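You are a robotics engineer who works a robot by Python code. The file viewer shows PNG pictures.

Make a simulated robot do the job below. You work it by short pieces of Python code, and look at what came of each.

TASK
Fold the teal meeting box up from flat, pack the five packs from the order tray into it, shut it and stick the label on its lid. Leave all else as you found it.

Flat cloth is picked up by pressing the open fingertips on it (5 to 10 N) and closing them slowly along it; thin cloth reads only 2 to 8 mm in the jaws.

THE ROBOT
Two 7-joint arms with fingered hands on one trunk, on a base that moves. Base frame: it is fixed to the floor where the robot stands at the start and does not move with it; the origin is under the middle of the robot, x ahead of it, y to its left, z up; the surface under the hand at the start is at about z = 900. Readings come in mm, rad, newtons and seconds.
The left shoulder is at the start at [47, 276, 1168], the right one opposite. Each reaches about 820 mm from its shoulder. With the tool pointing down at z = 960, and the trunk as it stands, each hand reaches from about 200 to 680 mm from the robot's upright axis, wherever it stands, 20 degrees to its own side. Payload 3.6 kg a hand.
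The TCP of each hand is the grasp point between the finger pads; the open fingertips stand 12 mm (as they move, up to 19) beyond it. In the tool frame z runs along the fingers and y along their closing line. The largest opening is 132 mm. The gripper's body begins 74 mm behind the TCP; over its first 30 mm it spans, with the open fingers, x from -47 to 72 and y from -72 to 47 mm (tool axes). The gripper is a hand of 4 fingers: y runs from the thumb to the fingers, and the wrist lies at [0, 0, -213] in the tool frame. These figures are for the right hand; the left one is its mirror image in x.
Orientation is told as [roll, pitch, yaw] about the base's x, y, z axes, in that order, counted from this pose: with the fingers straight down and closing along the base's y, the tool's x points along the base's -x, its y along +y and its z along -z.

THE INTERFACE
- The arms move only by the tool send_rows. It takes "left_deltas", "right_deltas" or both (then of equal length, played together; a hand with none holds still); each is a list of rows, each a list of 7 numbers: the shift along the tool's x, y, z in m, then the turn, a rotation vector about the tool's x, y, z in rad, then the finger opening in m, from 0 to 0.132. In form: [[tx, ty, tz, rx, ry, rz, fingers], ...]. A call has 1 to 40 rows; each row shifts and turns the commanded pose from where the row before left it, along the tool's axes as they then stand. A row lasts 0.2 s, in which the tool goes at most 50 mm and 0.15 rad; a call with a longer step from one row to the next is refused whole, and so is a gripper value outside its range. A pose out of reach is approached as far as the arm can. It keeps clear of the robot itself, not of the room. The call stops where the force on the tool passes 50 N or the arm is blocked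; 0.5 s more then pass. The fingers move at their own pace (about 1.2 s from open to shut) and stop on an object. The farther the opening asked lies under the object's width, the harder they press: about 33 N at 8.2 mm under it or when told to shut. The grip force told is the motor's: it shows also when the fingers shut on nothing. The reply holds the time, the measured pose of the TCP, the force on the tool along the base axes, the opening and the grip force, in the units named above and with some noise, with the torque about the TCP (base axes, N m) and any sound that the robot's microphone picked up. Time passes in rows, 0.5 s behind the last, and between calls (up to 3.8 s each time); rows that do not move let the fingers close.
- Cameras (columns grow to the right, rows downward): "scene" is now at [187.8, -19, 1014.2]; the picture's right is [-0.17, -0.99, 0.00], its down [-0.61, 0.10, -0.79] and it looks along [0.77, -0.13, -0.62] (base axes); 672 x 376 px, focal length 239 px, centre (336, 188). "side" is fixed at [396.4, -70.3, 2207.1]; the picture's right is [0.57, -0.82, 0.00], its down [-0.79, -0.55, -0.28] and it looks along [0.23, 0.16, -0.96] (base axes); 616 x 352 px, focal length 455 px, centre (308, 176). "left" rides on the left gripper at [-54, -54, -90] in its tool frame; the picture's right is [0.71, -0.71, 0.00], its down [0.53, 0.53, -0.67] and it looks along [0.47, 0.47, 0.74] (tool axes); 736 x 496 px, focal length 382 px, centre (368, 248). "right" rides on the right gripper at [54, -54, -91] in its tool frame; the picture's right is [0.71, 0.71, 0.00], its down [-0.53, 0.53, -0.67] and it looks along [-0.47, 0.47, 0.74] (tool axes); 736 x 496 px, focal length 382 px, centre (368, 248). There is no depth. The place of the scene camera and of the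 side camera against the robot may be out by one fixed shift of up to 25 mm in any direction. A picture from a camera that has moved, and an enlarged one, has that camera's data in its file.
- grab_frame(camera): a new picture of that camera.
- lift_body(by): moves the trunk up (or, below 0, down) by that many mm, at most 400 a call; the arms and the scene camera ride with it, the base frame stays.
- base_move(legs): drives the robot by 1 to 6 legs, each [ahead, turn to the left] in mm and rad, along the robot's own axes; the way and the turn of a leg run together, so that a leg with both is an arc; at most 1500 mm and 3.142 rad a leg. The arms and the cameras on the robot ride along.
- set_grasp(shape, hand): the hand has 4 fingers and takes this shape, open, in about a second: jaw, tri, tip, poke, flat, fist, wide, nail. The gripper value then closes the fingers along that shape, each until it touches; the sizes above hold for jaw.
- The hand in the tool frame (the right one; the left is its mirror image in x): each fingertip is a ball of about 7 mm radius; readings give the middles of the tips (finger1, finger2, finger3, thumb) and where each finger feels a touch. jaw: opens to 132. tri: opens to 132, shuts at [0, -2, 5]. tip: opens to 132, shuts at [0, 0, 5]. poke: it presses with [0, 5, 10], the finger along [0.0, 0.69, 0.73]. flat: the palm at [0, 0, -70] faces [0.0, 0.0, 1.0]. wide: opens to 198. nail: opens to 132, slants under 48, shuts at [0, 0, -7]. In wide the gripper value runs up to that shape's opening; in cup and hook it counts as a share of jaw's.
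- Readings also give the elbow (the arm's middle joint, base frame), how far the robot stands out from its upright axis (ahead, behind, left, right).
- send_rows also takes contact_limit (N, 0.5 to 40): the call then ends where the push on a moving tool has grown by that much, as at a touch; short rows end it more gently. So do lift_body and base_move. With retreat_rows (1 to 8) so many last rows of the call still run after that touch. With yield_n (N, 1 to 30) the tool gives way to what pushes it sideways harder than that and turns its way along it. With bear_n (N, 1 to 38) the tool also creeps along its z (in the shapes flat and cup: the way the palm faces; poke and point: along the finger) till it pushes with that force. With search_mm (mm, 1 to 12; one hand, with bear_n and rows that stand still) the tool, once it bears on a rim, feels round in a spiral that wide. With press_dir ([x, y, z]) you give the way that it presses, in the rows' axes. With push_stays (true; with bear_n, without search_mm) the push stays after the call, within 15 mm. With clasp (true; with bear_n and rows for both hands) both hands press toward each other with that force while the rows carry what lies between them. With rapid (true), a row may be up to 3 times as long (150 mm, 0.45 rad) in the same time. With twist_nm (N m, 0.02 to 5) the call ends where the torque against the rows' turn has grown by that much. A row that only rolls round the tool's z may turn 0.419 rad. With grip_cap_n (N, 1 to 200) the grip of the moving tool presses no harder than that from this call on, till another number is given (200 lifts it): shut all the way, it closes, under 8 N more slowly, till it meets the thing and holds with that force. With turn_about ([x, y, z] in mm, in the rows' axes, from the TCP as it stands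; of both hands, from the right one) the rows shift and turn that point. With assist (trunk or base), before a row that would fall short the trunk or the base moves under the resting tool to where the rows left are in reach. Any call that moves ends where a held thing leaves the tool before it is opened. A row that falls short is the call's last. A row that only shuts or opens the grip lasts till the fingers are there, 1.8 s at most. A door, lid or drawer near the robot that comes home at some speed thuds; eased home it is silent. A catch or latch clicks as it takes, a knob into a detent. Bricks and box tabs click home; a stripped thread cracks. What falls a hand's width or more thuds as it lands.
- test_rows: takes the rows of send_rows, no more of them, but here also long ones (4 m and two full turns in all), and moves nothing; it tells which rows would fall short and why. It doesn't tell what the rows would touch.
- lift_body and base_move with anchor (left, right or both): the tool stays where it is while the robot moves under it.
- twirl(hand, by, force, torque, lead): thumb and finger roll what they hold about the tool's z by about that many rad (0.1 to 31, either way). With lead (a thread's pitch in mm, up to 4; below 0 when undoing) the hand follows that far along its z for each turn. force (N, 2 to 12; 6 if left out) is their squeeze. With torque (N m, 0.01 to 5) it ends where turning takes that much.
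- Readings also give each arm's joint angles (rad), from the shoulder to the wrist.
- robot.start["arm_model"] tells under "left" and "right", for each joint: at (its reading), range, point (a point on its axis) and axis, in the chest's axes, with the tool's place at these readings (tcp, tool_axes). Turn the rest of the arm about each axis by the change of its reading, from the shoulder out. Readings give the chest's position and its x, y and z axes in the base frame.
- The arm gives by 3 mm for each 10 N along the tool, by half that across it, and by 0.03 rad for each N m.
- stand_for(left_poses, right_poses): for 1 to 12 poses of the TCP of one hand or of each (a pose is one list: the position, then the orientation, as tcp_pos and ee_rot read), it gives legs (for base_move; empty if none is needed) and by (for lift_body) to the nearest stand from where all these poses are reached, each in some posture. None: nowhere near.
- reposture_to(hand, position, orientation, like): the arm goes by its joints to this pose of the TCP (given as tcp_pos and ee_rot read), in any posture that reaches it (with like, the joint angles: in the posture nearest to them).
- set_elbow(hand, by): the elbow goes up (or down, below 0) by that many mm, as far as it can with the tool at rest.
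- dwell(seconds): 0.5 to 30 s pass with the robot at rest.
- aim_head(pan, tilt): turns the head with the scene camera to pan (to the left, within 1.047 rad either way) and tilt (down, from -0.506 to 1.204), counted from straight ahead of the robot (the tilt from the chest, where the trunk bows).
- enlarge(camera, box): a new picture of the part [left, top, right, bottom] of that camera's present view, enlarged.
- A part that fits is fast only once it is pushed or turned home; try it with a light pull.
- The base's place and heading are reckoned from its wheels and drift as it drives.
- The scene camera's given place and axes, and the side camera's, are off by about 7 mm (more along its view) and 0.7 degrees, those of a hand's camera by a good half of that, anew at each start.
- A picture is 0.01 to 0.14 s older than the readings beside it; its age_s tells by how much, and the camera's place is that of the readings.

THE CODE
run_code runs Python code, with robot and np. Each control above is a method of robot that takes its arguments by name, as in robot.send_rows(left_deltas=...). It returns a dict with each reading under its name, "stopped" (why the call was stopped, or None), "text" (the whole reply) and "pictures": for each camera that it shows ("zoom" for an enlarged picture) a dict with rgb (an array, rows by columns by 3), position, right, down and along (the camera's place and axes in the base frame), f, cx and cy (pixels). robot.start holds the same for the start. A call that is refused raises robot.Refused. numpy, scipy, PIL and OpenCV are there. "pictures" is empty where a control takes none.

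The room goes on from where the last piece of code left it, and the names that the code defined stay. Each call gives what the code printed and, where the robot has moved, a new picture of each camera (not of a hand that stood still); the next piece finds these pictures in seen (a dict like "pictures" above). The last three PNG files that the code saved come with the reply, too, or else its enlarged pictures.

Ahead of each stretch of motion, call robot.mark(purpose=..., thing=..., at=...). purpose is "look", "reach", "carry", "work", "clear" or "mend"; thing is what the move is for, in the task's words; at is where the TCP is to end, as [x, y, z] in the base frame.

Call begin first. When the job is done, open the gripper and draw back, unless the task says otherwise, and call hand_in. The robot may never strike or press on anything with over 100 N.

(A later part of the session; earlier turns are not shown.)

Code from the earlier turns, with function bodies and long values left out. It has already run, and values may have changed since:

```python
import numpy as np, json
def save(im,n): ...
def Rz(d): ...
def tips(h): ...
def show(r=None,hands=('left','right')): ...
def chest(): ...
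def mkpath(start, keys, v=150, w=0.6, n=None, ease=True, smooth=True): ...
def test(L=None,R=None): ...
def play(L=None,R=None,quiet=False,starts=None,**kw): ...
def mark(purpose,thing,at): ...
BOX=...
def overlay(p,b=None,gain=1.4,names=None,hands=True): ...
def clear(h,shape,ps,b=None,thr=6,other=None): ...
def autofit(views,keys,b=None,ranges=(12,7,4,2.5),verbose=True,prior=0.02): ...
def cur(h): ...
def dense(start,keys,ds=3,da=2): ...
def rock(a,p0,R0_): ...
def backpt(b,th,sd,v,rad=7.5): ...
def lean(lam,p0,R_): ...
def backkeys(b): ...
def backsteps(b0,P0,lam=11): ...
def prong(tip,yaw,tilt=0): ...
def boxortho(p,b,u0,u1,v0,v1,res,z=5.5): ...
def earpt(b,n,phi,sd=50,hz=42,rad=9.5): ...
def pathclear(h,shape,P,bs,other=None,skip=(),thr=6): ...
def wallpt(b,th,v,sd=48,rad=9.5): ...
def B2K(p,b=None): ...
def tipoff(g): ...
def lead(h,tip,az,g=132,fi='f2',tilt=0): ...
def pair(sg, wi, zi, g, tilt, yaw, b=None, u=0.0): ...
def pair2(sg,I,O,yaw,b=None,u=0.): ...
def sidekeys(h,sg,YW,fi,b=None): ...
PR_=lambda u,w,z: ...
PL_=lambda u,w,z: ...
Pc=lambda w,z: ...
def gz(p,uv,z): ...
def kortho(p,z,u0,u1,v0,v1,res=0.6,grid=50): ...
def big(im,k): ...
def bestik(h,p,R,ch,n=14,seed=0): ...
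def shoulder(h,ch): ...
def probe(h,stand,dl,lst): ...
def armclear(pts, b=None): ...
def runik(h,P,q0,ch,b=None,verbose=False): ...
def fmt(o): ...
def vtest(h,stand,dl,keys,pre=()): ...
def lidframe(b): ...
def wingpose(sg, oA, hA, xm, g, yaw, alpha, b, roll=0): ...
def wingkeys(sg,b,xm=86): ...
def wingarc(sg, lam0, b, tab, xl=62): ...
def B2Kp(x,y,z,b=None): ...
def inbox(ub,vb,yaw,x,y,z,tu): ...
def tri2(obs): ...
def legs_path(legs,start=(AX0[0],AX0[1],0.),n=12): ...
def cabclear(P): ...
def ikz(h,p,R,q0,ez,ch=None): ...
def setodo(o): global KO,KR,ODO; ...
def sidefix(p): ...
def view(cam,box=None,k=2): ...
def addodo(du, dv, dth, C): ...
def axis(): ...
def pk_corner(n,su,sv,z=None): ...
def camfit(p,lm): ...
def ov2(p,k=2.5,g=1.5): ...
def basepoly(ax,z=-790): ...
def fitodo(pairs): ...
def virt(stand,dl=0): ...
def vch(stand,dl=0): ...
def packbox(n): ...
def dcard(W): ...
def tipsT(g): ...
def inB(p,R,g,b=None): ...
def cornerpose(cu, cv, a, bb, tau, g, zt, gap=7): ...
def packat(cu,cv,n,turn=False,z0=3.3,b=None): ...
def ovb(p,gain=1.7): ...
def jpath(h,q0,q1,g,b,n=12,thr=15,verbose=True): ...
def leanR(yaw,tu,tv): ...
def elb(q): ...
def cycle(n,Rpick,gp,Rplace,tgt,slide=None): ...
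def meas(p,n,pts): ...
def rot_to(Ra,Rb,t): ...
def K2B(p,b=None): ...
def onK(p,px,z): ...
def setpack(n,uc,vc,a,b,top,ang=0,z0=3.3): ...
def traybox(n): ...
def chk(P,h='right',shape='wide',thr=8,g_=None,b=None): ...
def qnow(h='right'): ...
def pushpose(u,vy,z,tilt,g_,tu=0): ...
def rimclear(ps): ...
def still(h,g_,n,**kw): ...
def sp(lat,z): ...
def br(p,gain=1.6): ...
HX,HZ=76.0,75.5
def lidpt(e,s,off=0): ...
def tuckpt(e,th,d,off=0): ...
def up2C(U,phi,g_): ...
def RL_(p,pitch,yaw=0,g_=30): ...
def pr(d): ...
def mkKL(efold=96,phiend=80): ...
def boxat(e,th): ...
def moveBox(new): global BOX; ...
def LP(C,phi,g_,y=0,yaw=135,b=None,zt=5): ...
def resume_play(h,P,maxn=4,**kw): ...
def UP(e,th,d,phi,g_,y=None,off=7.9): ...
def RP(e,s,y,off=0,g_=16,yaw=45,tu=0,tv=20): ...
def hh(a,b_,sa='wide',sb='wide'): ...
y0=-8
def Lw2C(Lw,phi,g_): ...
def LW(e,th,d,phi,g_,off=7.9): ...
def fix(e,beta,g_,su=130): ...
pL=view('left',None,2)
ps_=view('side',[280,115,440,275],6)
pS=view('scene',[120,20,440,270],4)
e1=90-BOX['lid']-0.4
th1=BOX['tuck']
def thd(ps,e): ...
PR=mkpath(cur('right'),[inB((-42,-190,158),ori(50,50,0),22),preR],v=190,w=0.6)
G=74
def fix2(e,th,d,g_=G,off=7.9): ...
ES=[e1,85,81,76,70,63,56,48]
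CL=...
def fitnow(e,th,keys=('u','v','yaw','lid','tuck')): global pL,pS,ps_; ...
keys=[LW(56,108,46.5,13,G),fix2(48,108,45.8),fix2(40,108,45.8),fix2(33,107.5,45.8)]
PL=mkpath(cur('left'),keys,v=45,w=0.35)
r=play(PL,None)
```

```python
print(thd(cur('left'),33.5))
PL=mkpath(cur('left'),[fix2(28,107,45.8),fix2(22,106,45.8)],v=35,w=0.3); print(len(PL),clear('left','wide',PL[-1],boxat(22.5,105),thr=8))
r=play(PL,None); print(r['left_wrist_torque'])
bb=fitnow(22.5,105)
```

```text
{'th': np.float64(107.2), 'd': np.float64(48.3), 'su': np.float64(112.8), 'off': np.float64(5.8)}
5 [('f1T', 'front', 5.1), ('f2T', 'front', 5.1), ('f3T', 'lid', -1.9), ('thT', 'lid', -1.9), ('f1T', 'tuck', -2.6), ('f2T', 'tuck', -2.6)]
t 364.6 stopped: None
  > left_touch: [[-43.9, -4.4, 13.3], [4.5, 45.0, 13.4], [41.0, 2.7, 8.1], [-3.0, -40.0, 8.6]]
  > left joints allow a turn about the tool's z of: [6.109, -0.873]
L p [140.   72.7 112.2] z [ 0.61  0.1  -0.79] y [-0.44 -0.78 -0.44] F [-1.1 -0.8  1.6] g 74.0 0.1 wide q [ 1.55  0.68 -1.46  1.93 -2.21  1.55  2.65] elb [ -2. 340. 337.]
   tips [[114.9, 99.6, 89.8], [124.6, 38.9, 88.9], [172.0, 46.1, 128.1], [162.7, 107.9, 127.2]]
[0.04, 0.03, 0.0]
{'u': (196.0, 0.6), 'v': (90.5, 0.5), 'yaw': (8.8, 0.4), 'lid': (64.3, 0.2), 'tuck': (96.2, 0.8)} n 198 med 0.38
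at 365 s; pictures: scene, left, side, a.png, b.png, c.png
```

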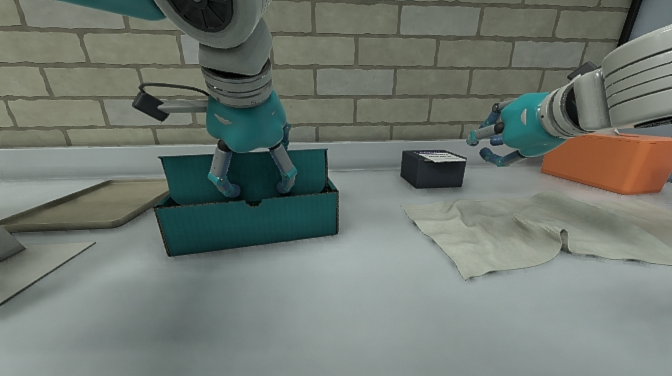

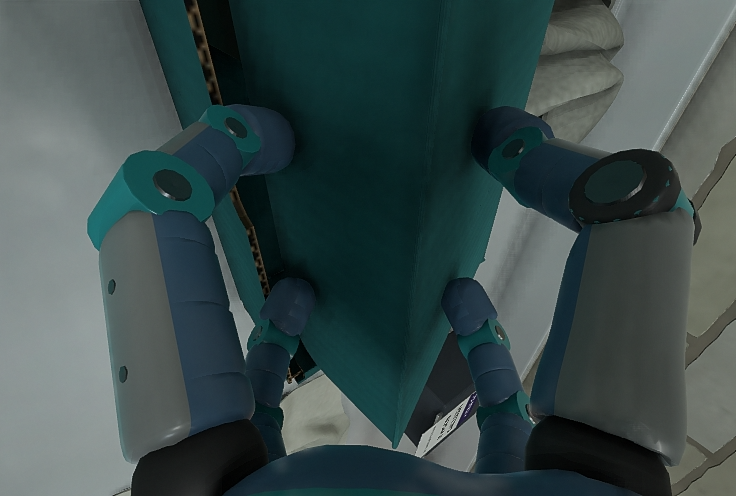

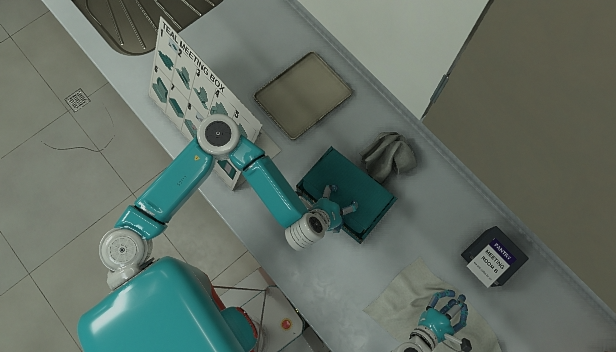

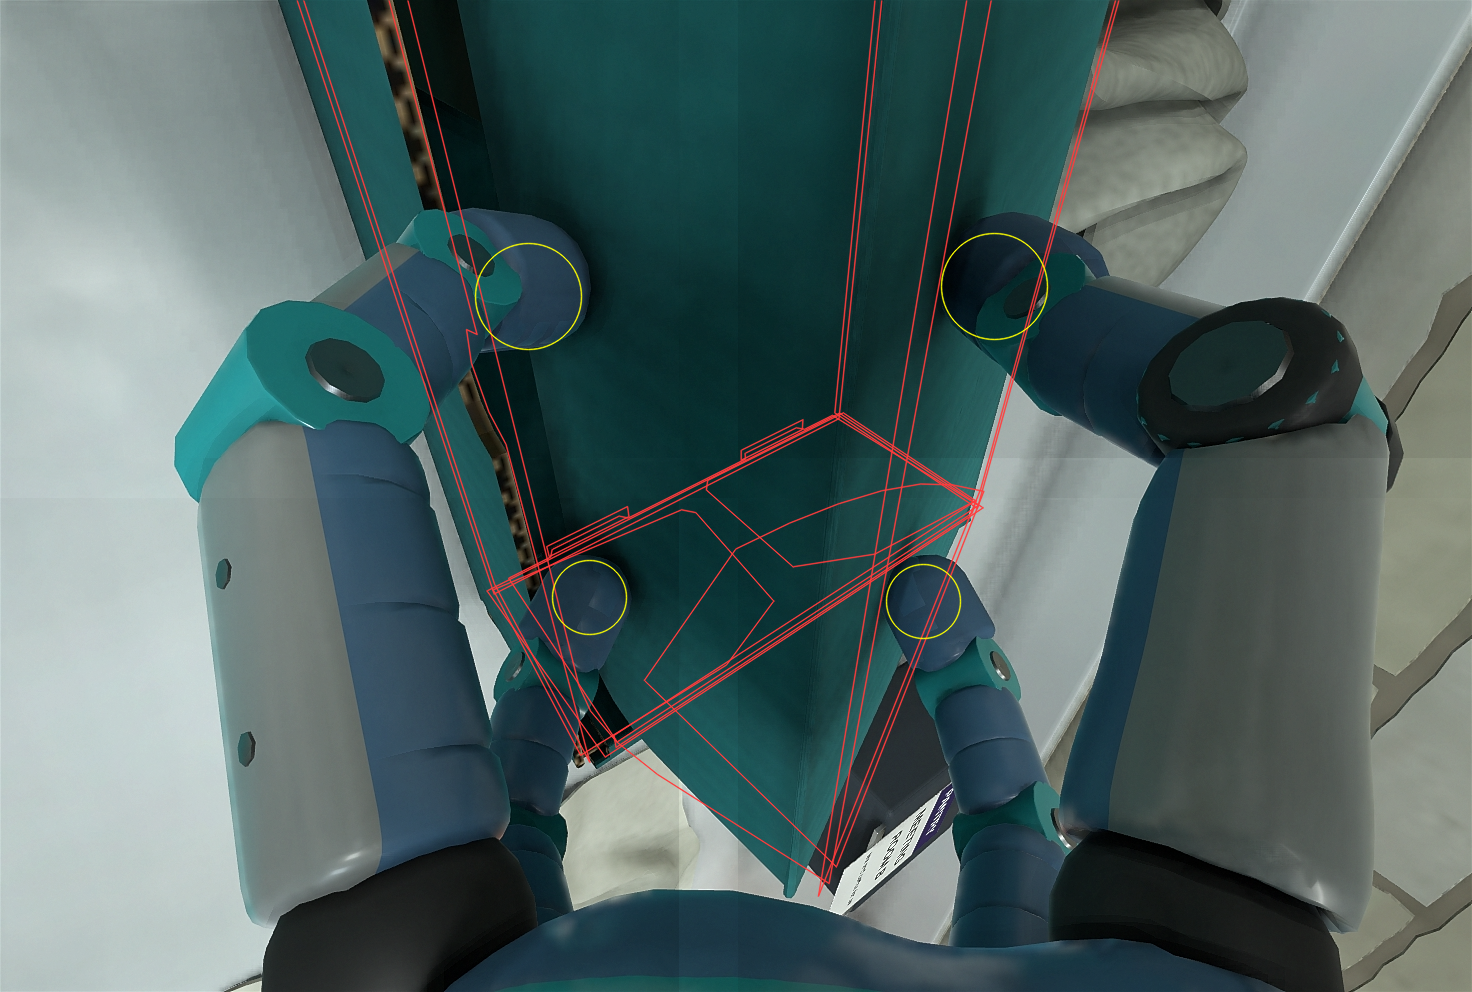

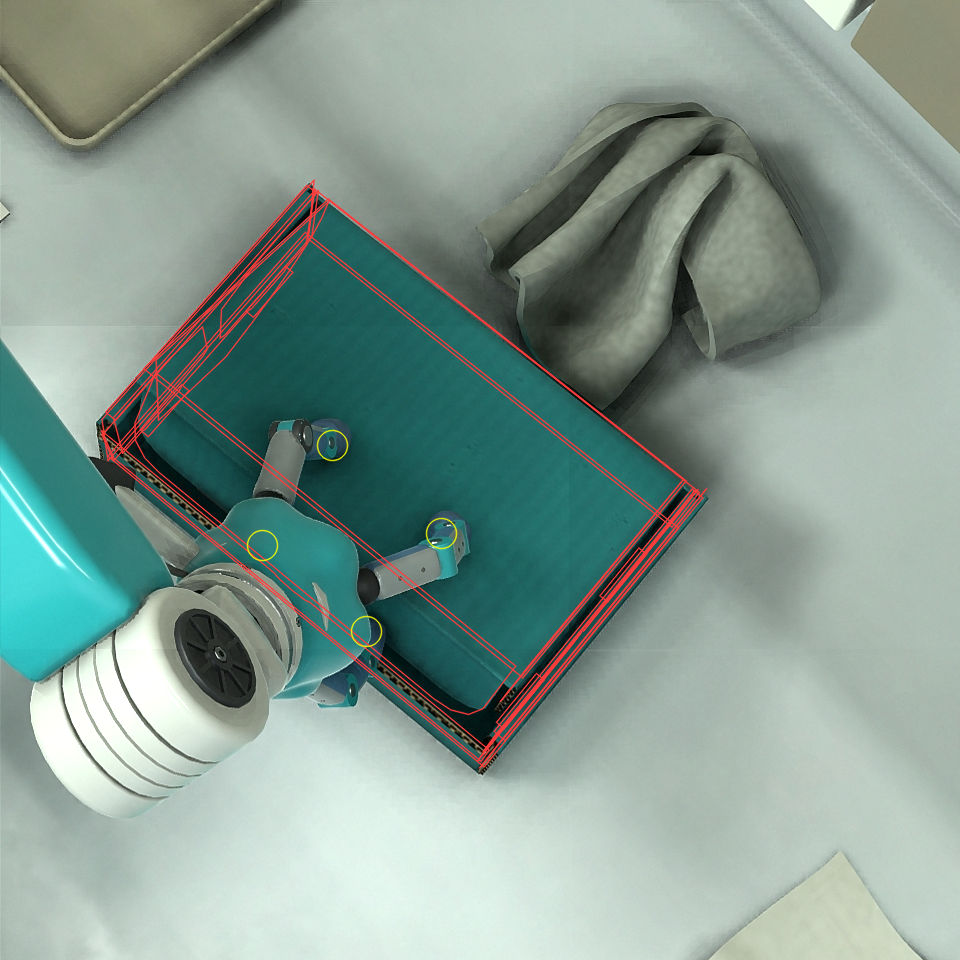

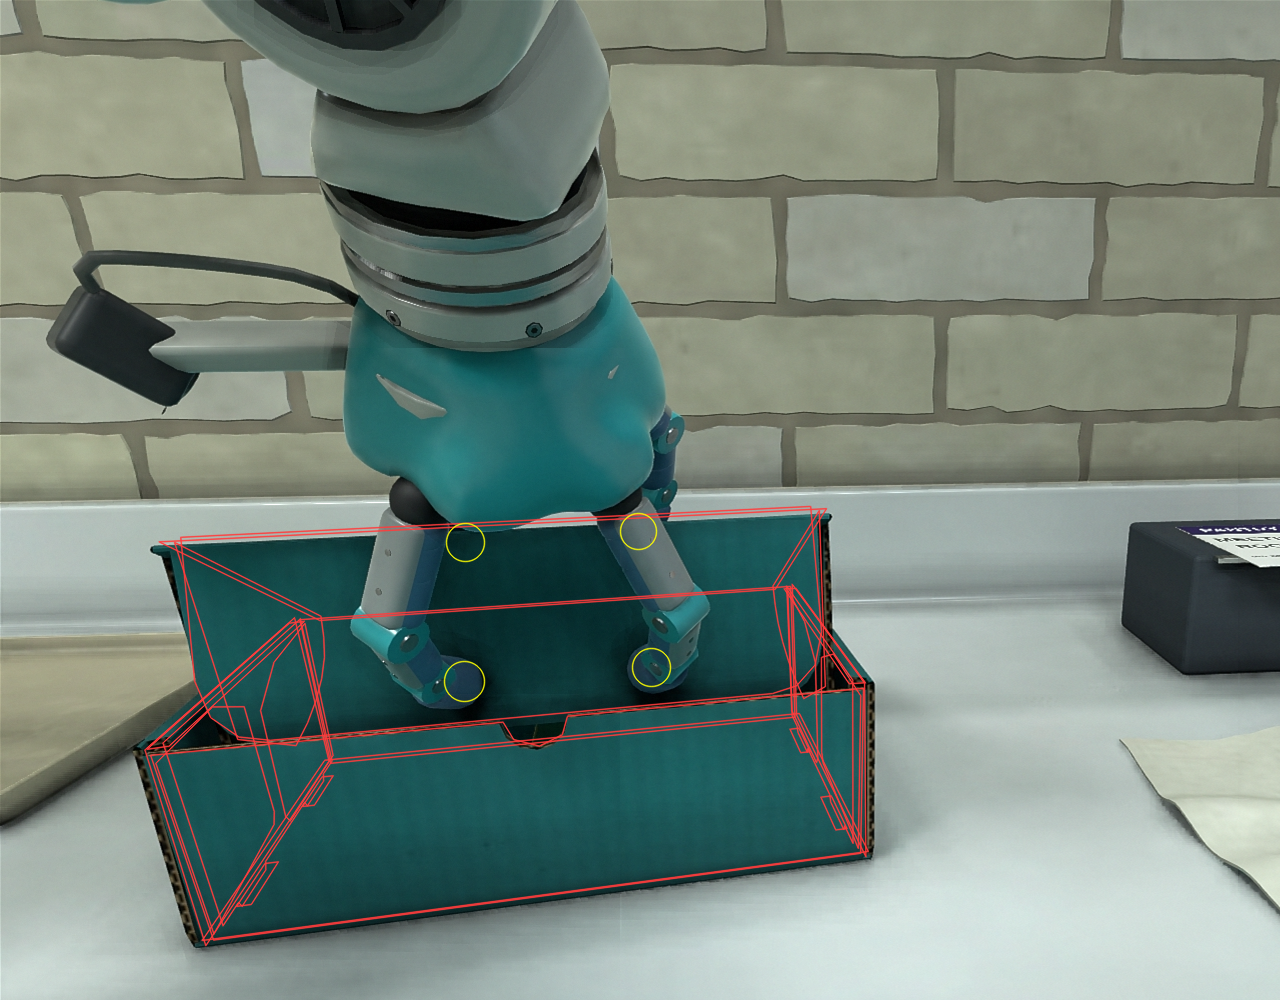

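```python
def top(e,su,phi,g_=G,off=7.9): return LP(up2C(lidpt(e,su,off),phi,g_),phi,g_,y=y0)
print(thd(cur('left'),22.5))
keys=[top(19,114,31,off=7),top(15,115,22,off=7),top(10,117,14,off=7),top(4.5,119,9,off=7)]
for k_,e in zip(keys,(19,15,10,4.5)): print(clear('left','wide',k_,boxat(e,96),thr=8))
PL=mkpath(cur('left'),keys,v=40,w=0.4); print(len(PL))
r=play(PL,None,contact_limit=10); print(r['left_wrist_torque'])
bb=fitnow(4.5,90,keys=('u','v','yaw','lid'))
```

```text
{'th': np.float64(103.5), 'd': np.float64(46.2), 'su': np.float64(116.6), 'off': np.float64(7.6)}
[('f1T', 'front', 3.7), ('f2T', 'front', 3.7), ('f3T', 'lid', -1.8), ('thT', 'lid', -1.8), ('f1T', 'tuck', -1.3), ('f2T', 'tuck', -1.3)]
[('f1T', 'front', 6.7), ('f2T', 'front', 6.7), ('f3T', 'lid', -1.8), ('thT', 'lid', -1.8)]
[('f3T', 'lid', -1.8), ('thT', 'lid', -1.8)]
[('f3T', 'lid', -1.8), ('thT', 'lid', -1.8)]
8
t 366.8 stopped: None
  > left_touch: [-, -, [42.7, 4.1, 13.0], -]
  > left joints allow a turn about the tool's z of: [5.236, -0.698]
L p [125.5  72.3  90.5] z [ 0.16  0.03 -0.99] y [-0.58 -0.8  -0.12] F [ 0.8 -0.1  1.4] g 73.7 0.0 wide q [ 1.49  0.68 -1.33  1.66 -1.72  1.49  2.3 ] elb [ -2. 340. 322.]
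   tips [[92.4, 98.0, 80.9], [101.4, 37.2, 80.1], [160.3, 46.9, 90.0], [151.6, 108.3, 90.3]]
[-0.06, -0.05, 0.03]
{'u': (194.9, 0.8), 'v': (90.4, 0.6), 'yaw': (8.5, 0.7), 'lid': (78.3, 4.5)} n 105 med 0.73
at 367 s; pictures: scene, left, side, a.png, b.png, c.png
```

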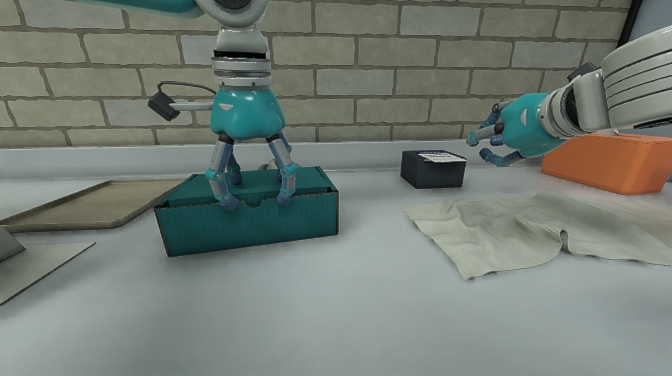

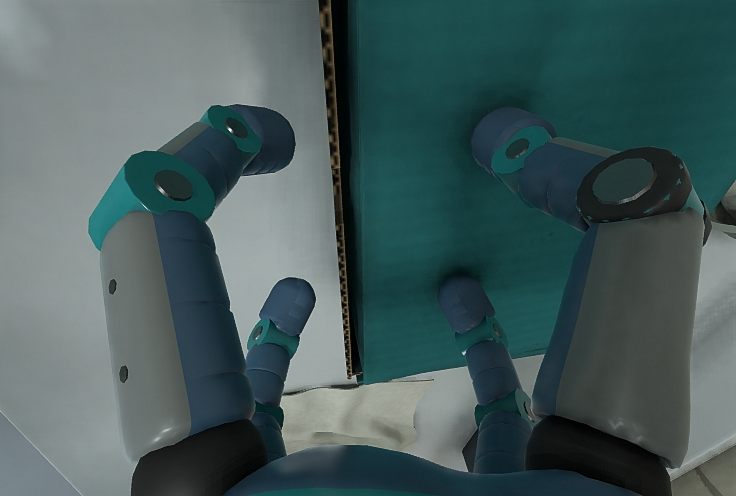

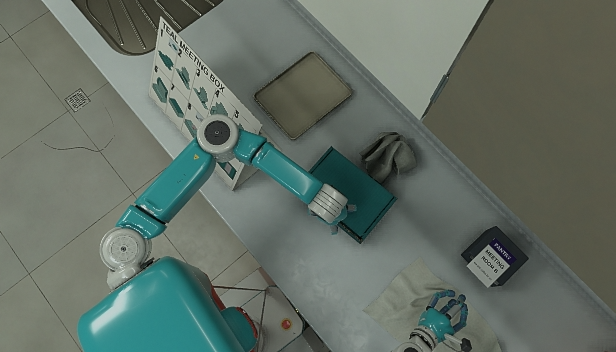

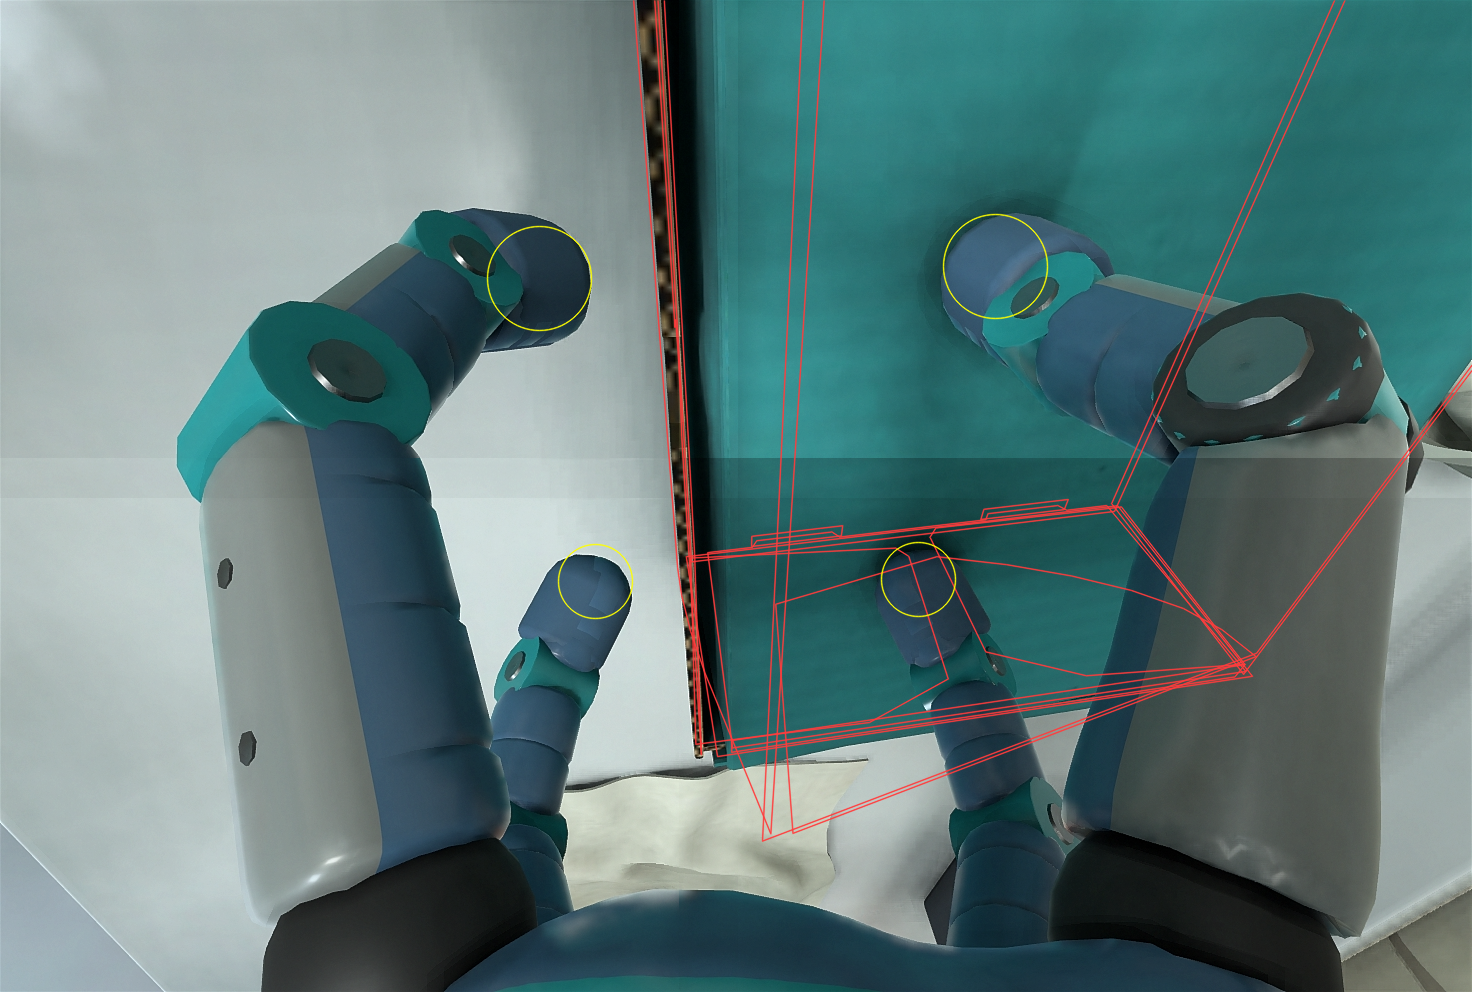

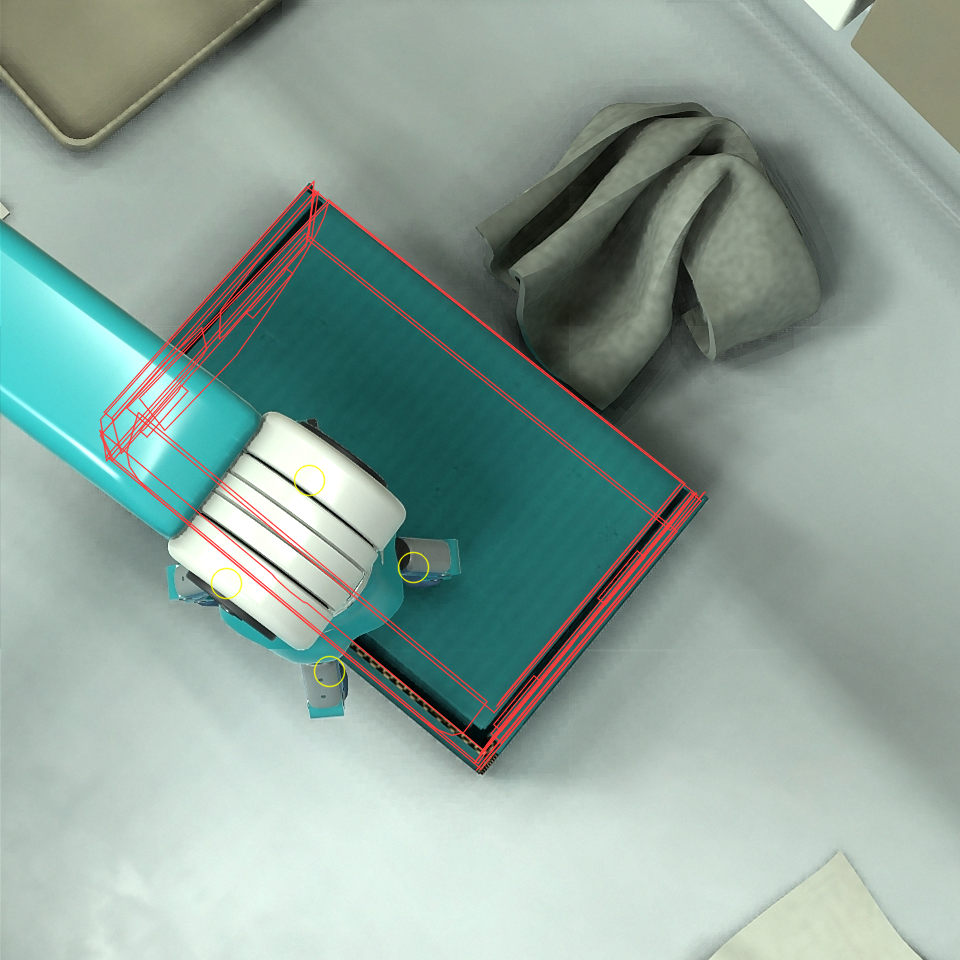

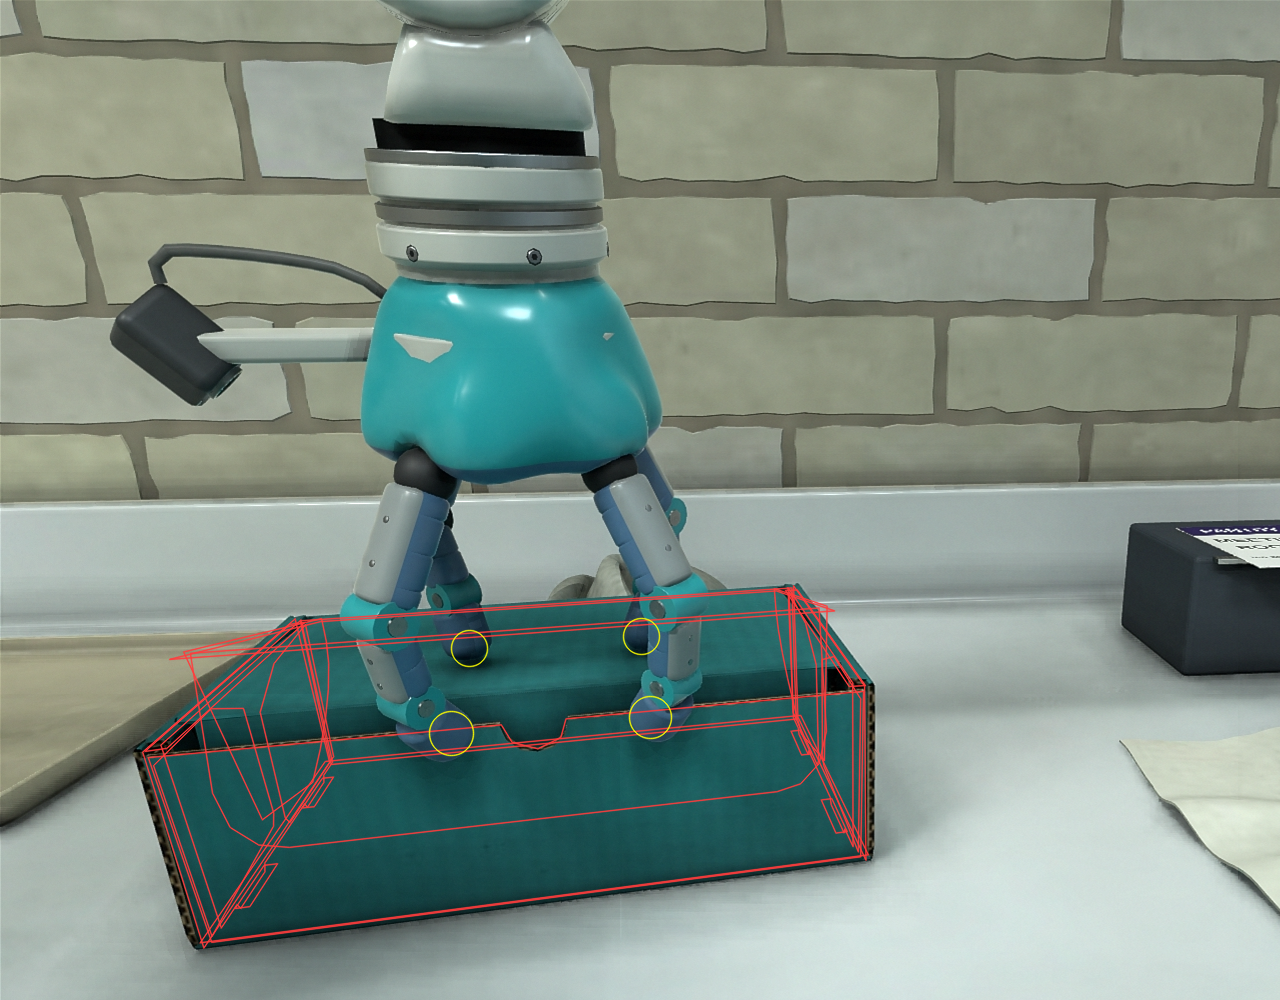

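```python
import inspect
show()
p1=view('side',[280,115,440,275],6); save(br(p1,1.3),'a.png')
p2=view('scene',[120,20,440,270],4); save(br(p2,1.3),'b.png')
p3=view('left',None,2); save(br(p3,1.3),'c.png')
print(HX,HZ,y0,G)
print(tips('left'))
for e in [4,2,0,-1,-2]:
    print(e, np.round(top(e,119,9,off=7)[0],1))
```

```text
L p [125.5  72.3  90.5] z [ 0.16  0.03 -0.99] y [-0.58 -0.8  -0.12] F [ 0.8 -0.1  1.4] g 73.7 0.0 wide q [ 1.49  0.68 -1.33  1.66 -1.72  1.49  2.3 ] elb [ -2. 340. 322.]
   tips [[92.4, 98.0, 80.9], [101.4, 37.2, 80.1], [160.3, 46.9, 90.0], [151.6, 108.3, 90.3]]
R p [ 199.1 -302.6  134.2] z [ 0.93  0.   -0.37] y [-0.37 -0.   -0.93] F [-0.1  0.2  0.5] g 21.8 0.0 wide q [ 1.18  1.17 -1.39  2.03  0.13 -0.99 -1.49] elb [-160. -529.  299.]
   tips [[203.7, -320.5, 133.0], [197.5, -302.0, 116.4], [204.1, -284.4, 132.0], [210.6, -302.0, 149.1]]
76.0 75.5 -8 74
[[ 92.37  98.01  80.87]
 [101.35  37.23  80.06]
 [160.27  46.87  90.05]
 [151.57 108.27  90.32]]
4 [123.   70.9  90.9]
2 [122.6  70.8  86.7]
0 [122.3  70.8  82.6]
-1 [122.2  70.8  80.5]
-2 [122.1  70.8  78.4]
at 367 s; pictures: a.png, b.png, c.png
```

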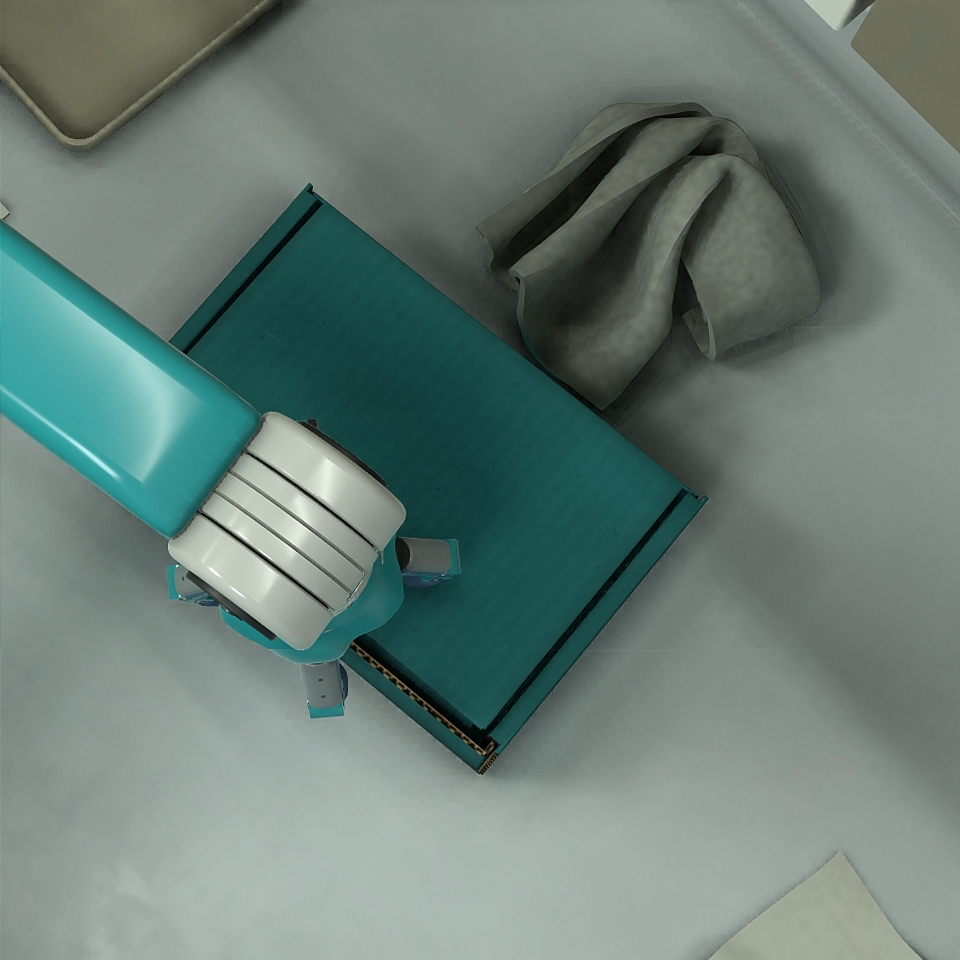

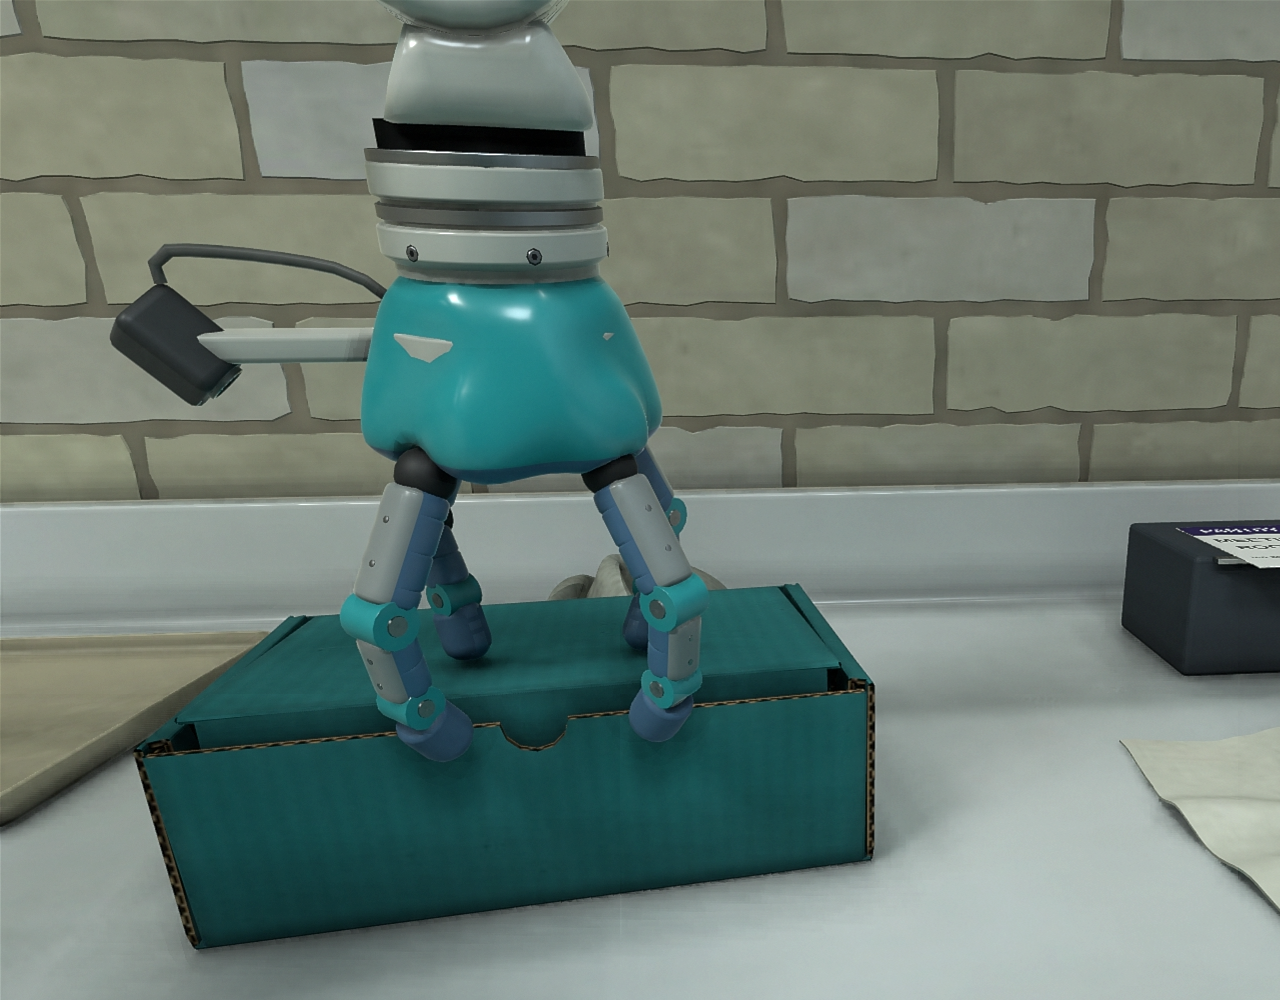

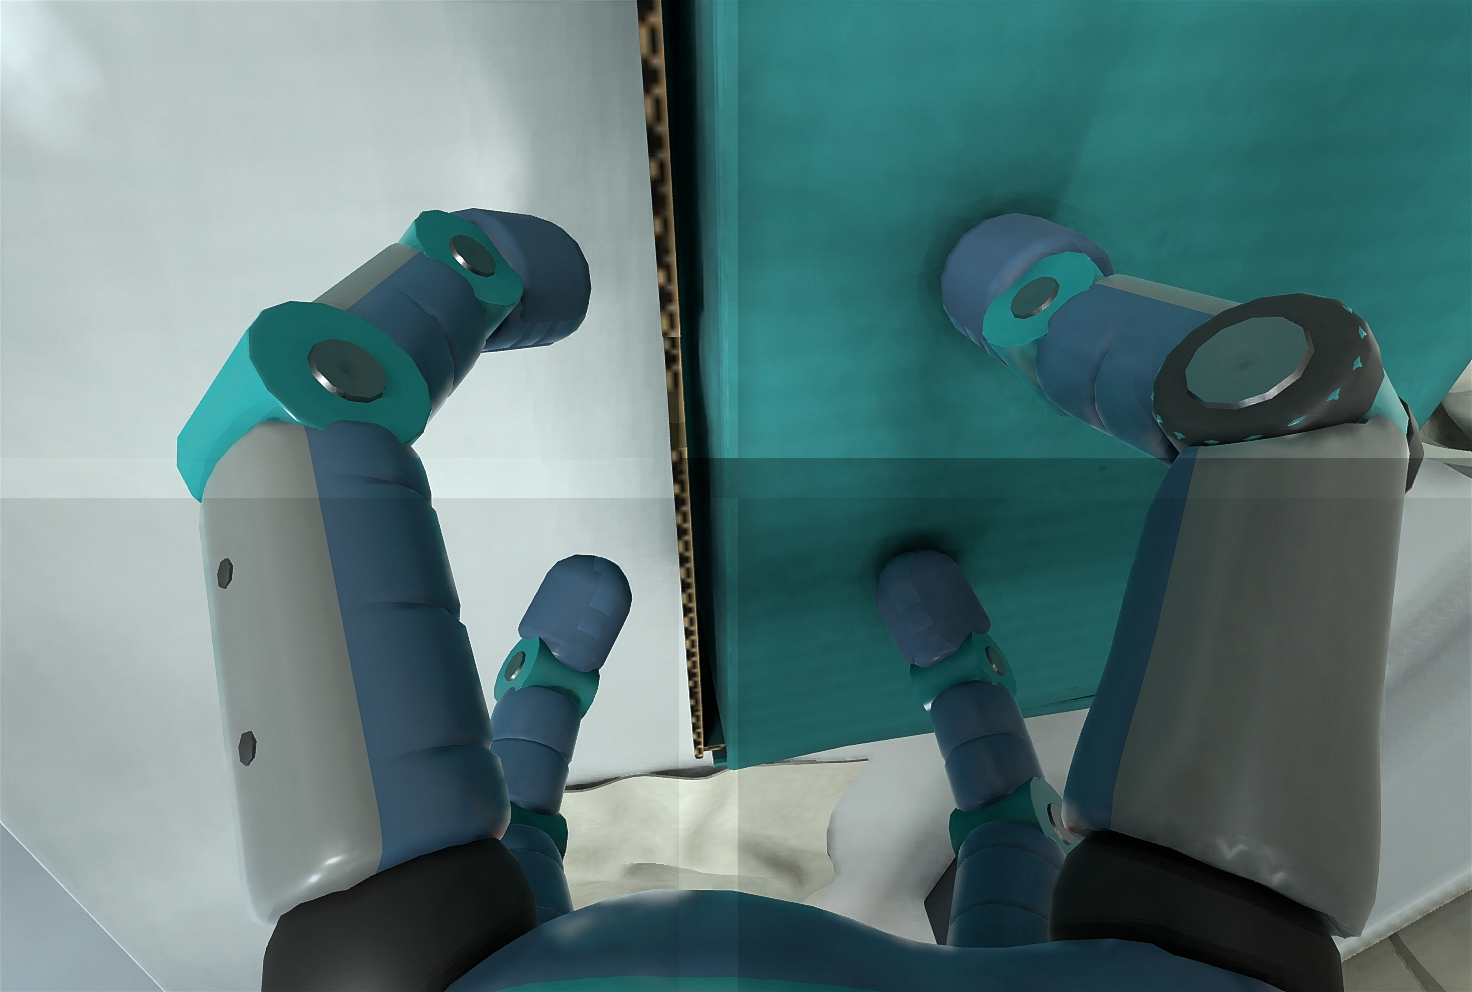

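```python
k=[top(2,119,9,off=7),top(0,119,9,off=7),top(-1.2,119,9,off=7)]
P=mkpath(cur('left'),k,v=20,w=0.3)
print(len(P))
mark('work','lid of the meeting box',k[-1][0])
r=play(P,None,contact_limit=8)
print(r['text'][-700:])
```

```text
4
t 368.1 stopped: None
  > left_touch: [-, -, [44.5, 3.5, 13.4], -]
  > left joints allow a turn about the tool's z of: [5.236, -0.698]
L p [121.3  70.7  81. ] z [ 0.15  0.03 -0.99] y [-0.58 -0.81 -0.11] F [-0.6  0.9  2.5] g 74.2 0.0 wide q [ 1.48  0.67 -1.34  1.66 -1.73  1.48  2.31] elb [ -2. 341. 315.]
   tips [[87.8, 96.1, 71.6], [97.4, 35.4, 70.8], [156.6, 45.5, 80.7], [147.0, 106.9, 80.5]]
9]
right_contact_force: [0.1, -0.3, 0.6]
right_wrist_torque: [-0.04, 0.0, 0.0]
right_grip_width: 21.8
right_grasp_force: 0.1
right_shape: wide
right_fingertips: [[17.9, -0.6, 4.7], [-0.6, 17.1, 5.2], [-18.2, 0.1, 5.5], [-0.6, -18.1, 5.1]]
right_joint angles: [1.183, 1.168, -1.386, 2.032, 0.127, -0.993, -1.491]
right_elbow: [203.7, -481.1, 1198.9]
left joints allow a turn about the tool's z of: [5.236, -0.698]
trunk travel left (down, up): [-475.0, 200.0]
robot x, y, heading: [121.3, 81.1, -0.312]
stands out: [615.0, 257.0, 428.0, 581.0]
chest position: [122.9, 82.0, 1198.6]
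chest axes: [[0.9518, -0.3064, -0.0152], [0.3064, 0.9519, 0.0], [0.0145, -0.0046, 0.9999]]
head pan, tilt: [0.0, 0.332]
at 368 s; pictures: scene, left, side
```

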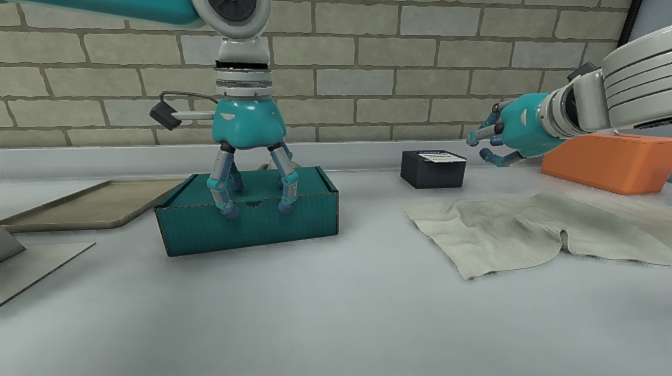

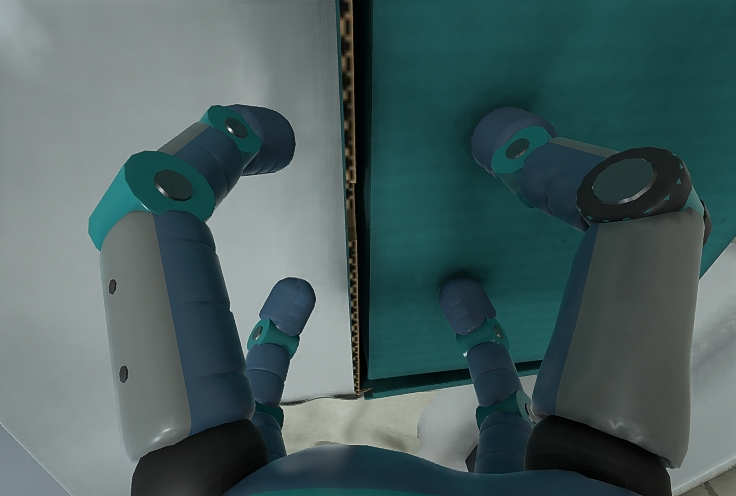

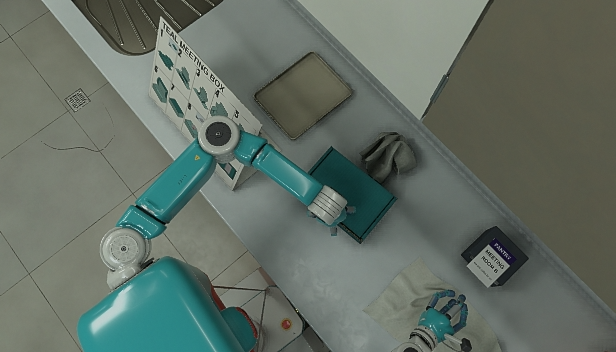

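```python
print(r['text'][:900])
p1=view('side',[280,115,440,275],6); save(br(p1,1.3),'a.png')
p2=view('scene',[140,140,360,270],6); save(br(p2,1.5),'b.png')
p3=view('left',None,2); save(br(p3,1.3),'c.png')
```

```text
time_s: 368.1
left_tcp_pos: [615.8, 37.7, 981.0]
left_ee_rot: [-0.11, 0.108, 2.28]
left_contact_force: [-0.4, 1.0, 2.5]
left_wrist_torque: [-0.08, -0.04, 0.01]
left_grip_width: 74.2
left_grasp_force: 0.0
left_shape: wide
left_fingertips: [[-42.8, -0.3, 4.9], [0.3, 43.5, 5.5], [43.1, 0.1, 5.0], [-0.6, -44.1, 5.3]]
left_touch: [-, -, [44.5, 3.5, 13.4], -]
left_joint angles: [1.475, 0.668, -1.335, 1.656, -1.726, 1.482, 2.314]
left_elbow: [558.2, 329.2, 1215.2]
right_tcp_pos: [605.3, -343.3, 1034.4]
right_ee_rot: [-1.187, 0.0, 1.339]
right_contact_force: [0.1, -0.3, 0.6]
right_wrist_torque: [-0.04, 0.0, 0.0]
right_grip_width: 21.8
right_grasp_force: 0.1
right_shape: wide
right_fingertips: [[17.9, -0.6, 4.7], [-0.6, 17.1, 5.2], [-18.2, 0.1, 5.5], [-0.6, -18.1, 5.1]]
right_joint angles: [1.183, 1.168, -1.386, 2.032, 0.127, -0.993, -1.491]
right_elbow: [203.7, -481.1, 1198.9]
left joints allow
at 368 s; pictures: a.png, b.png, c.png
```

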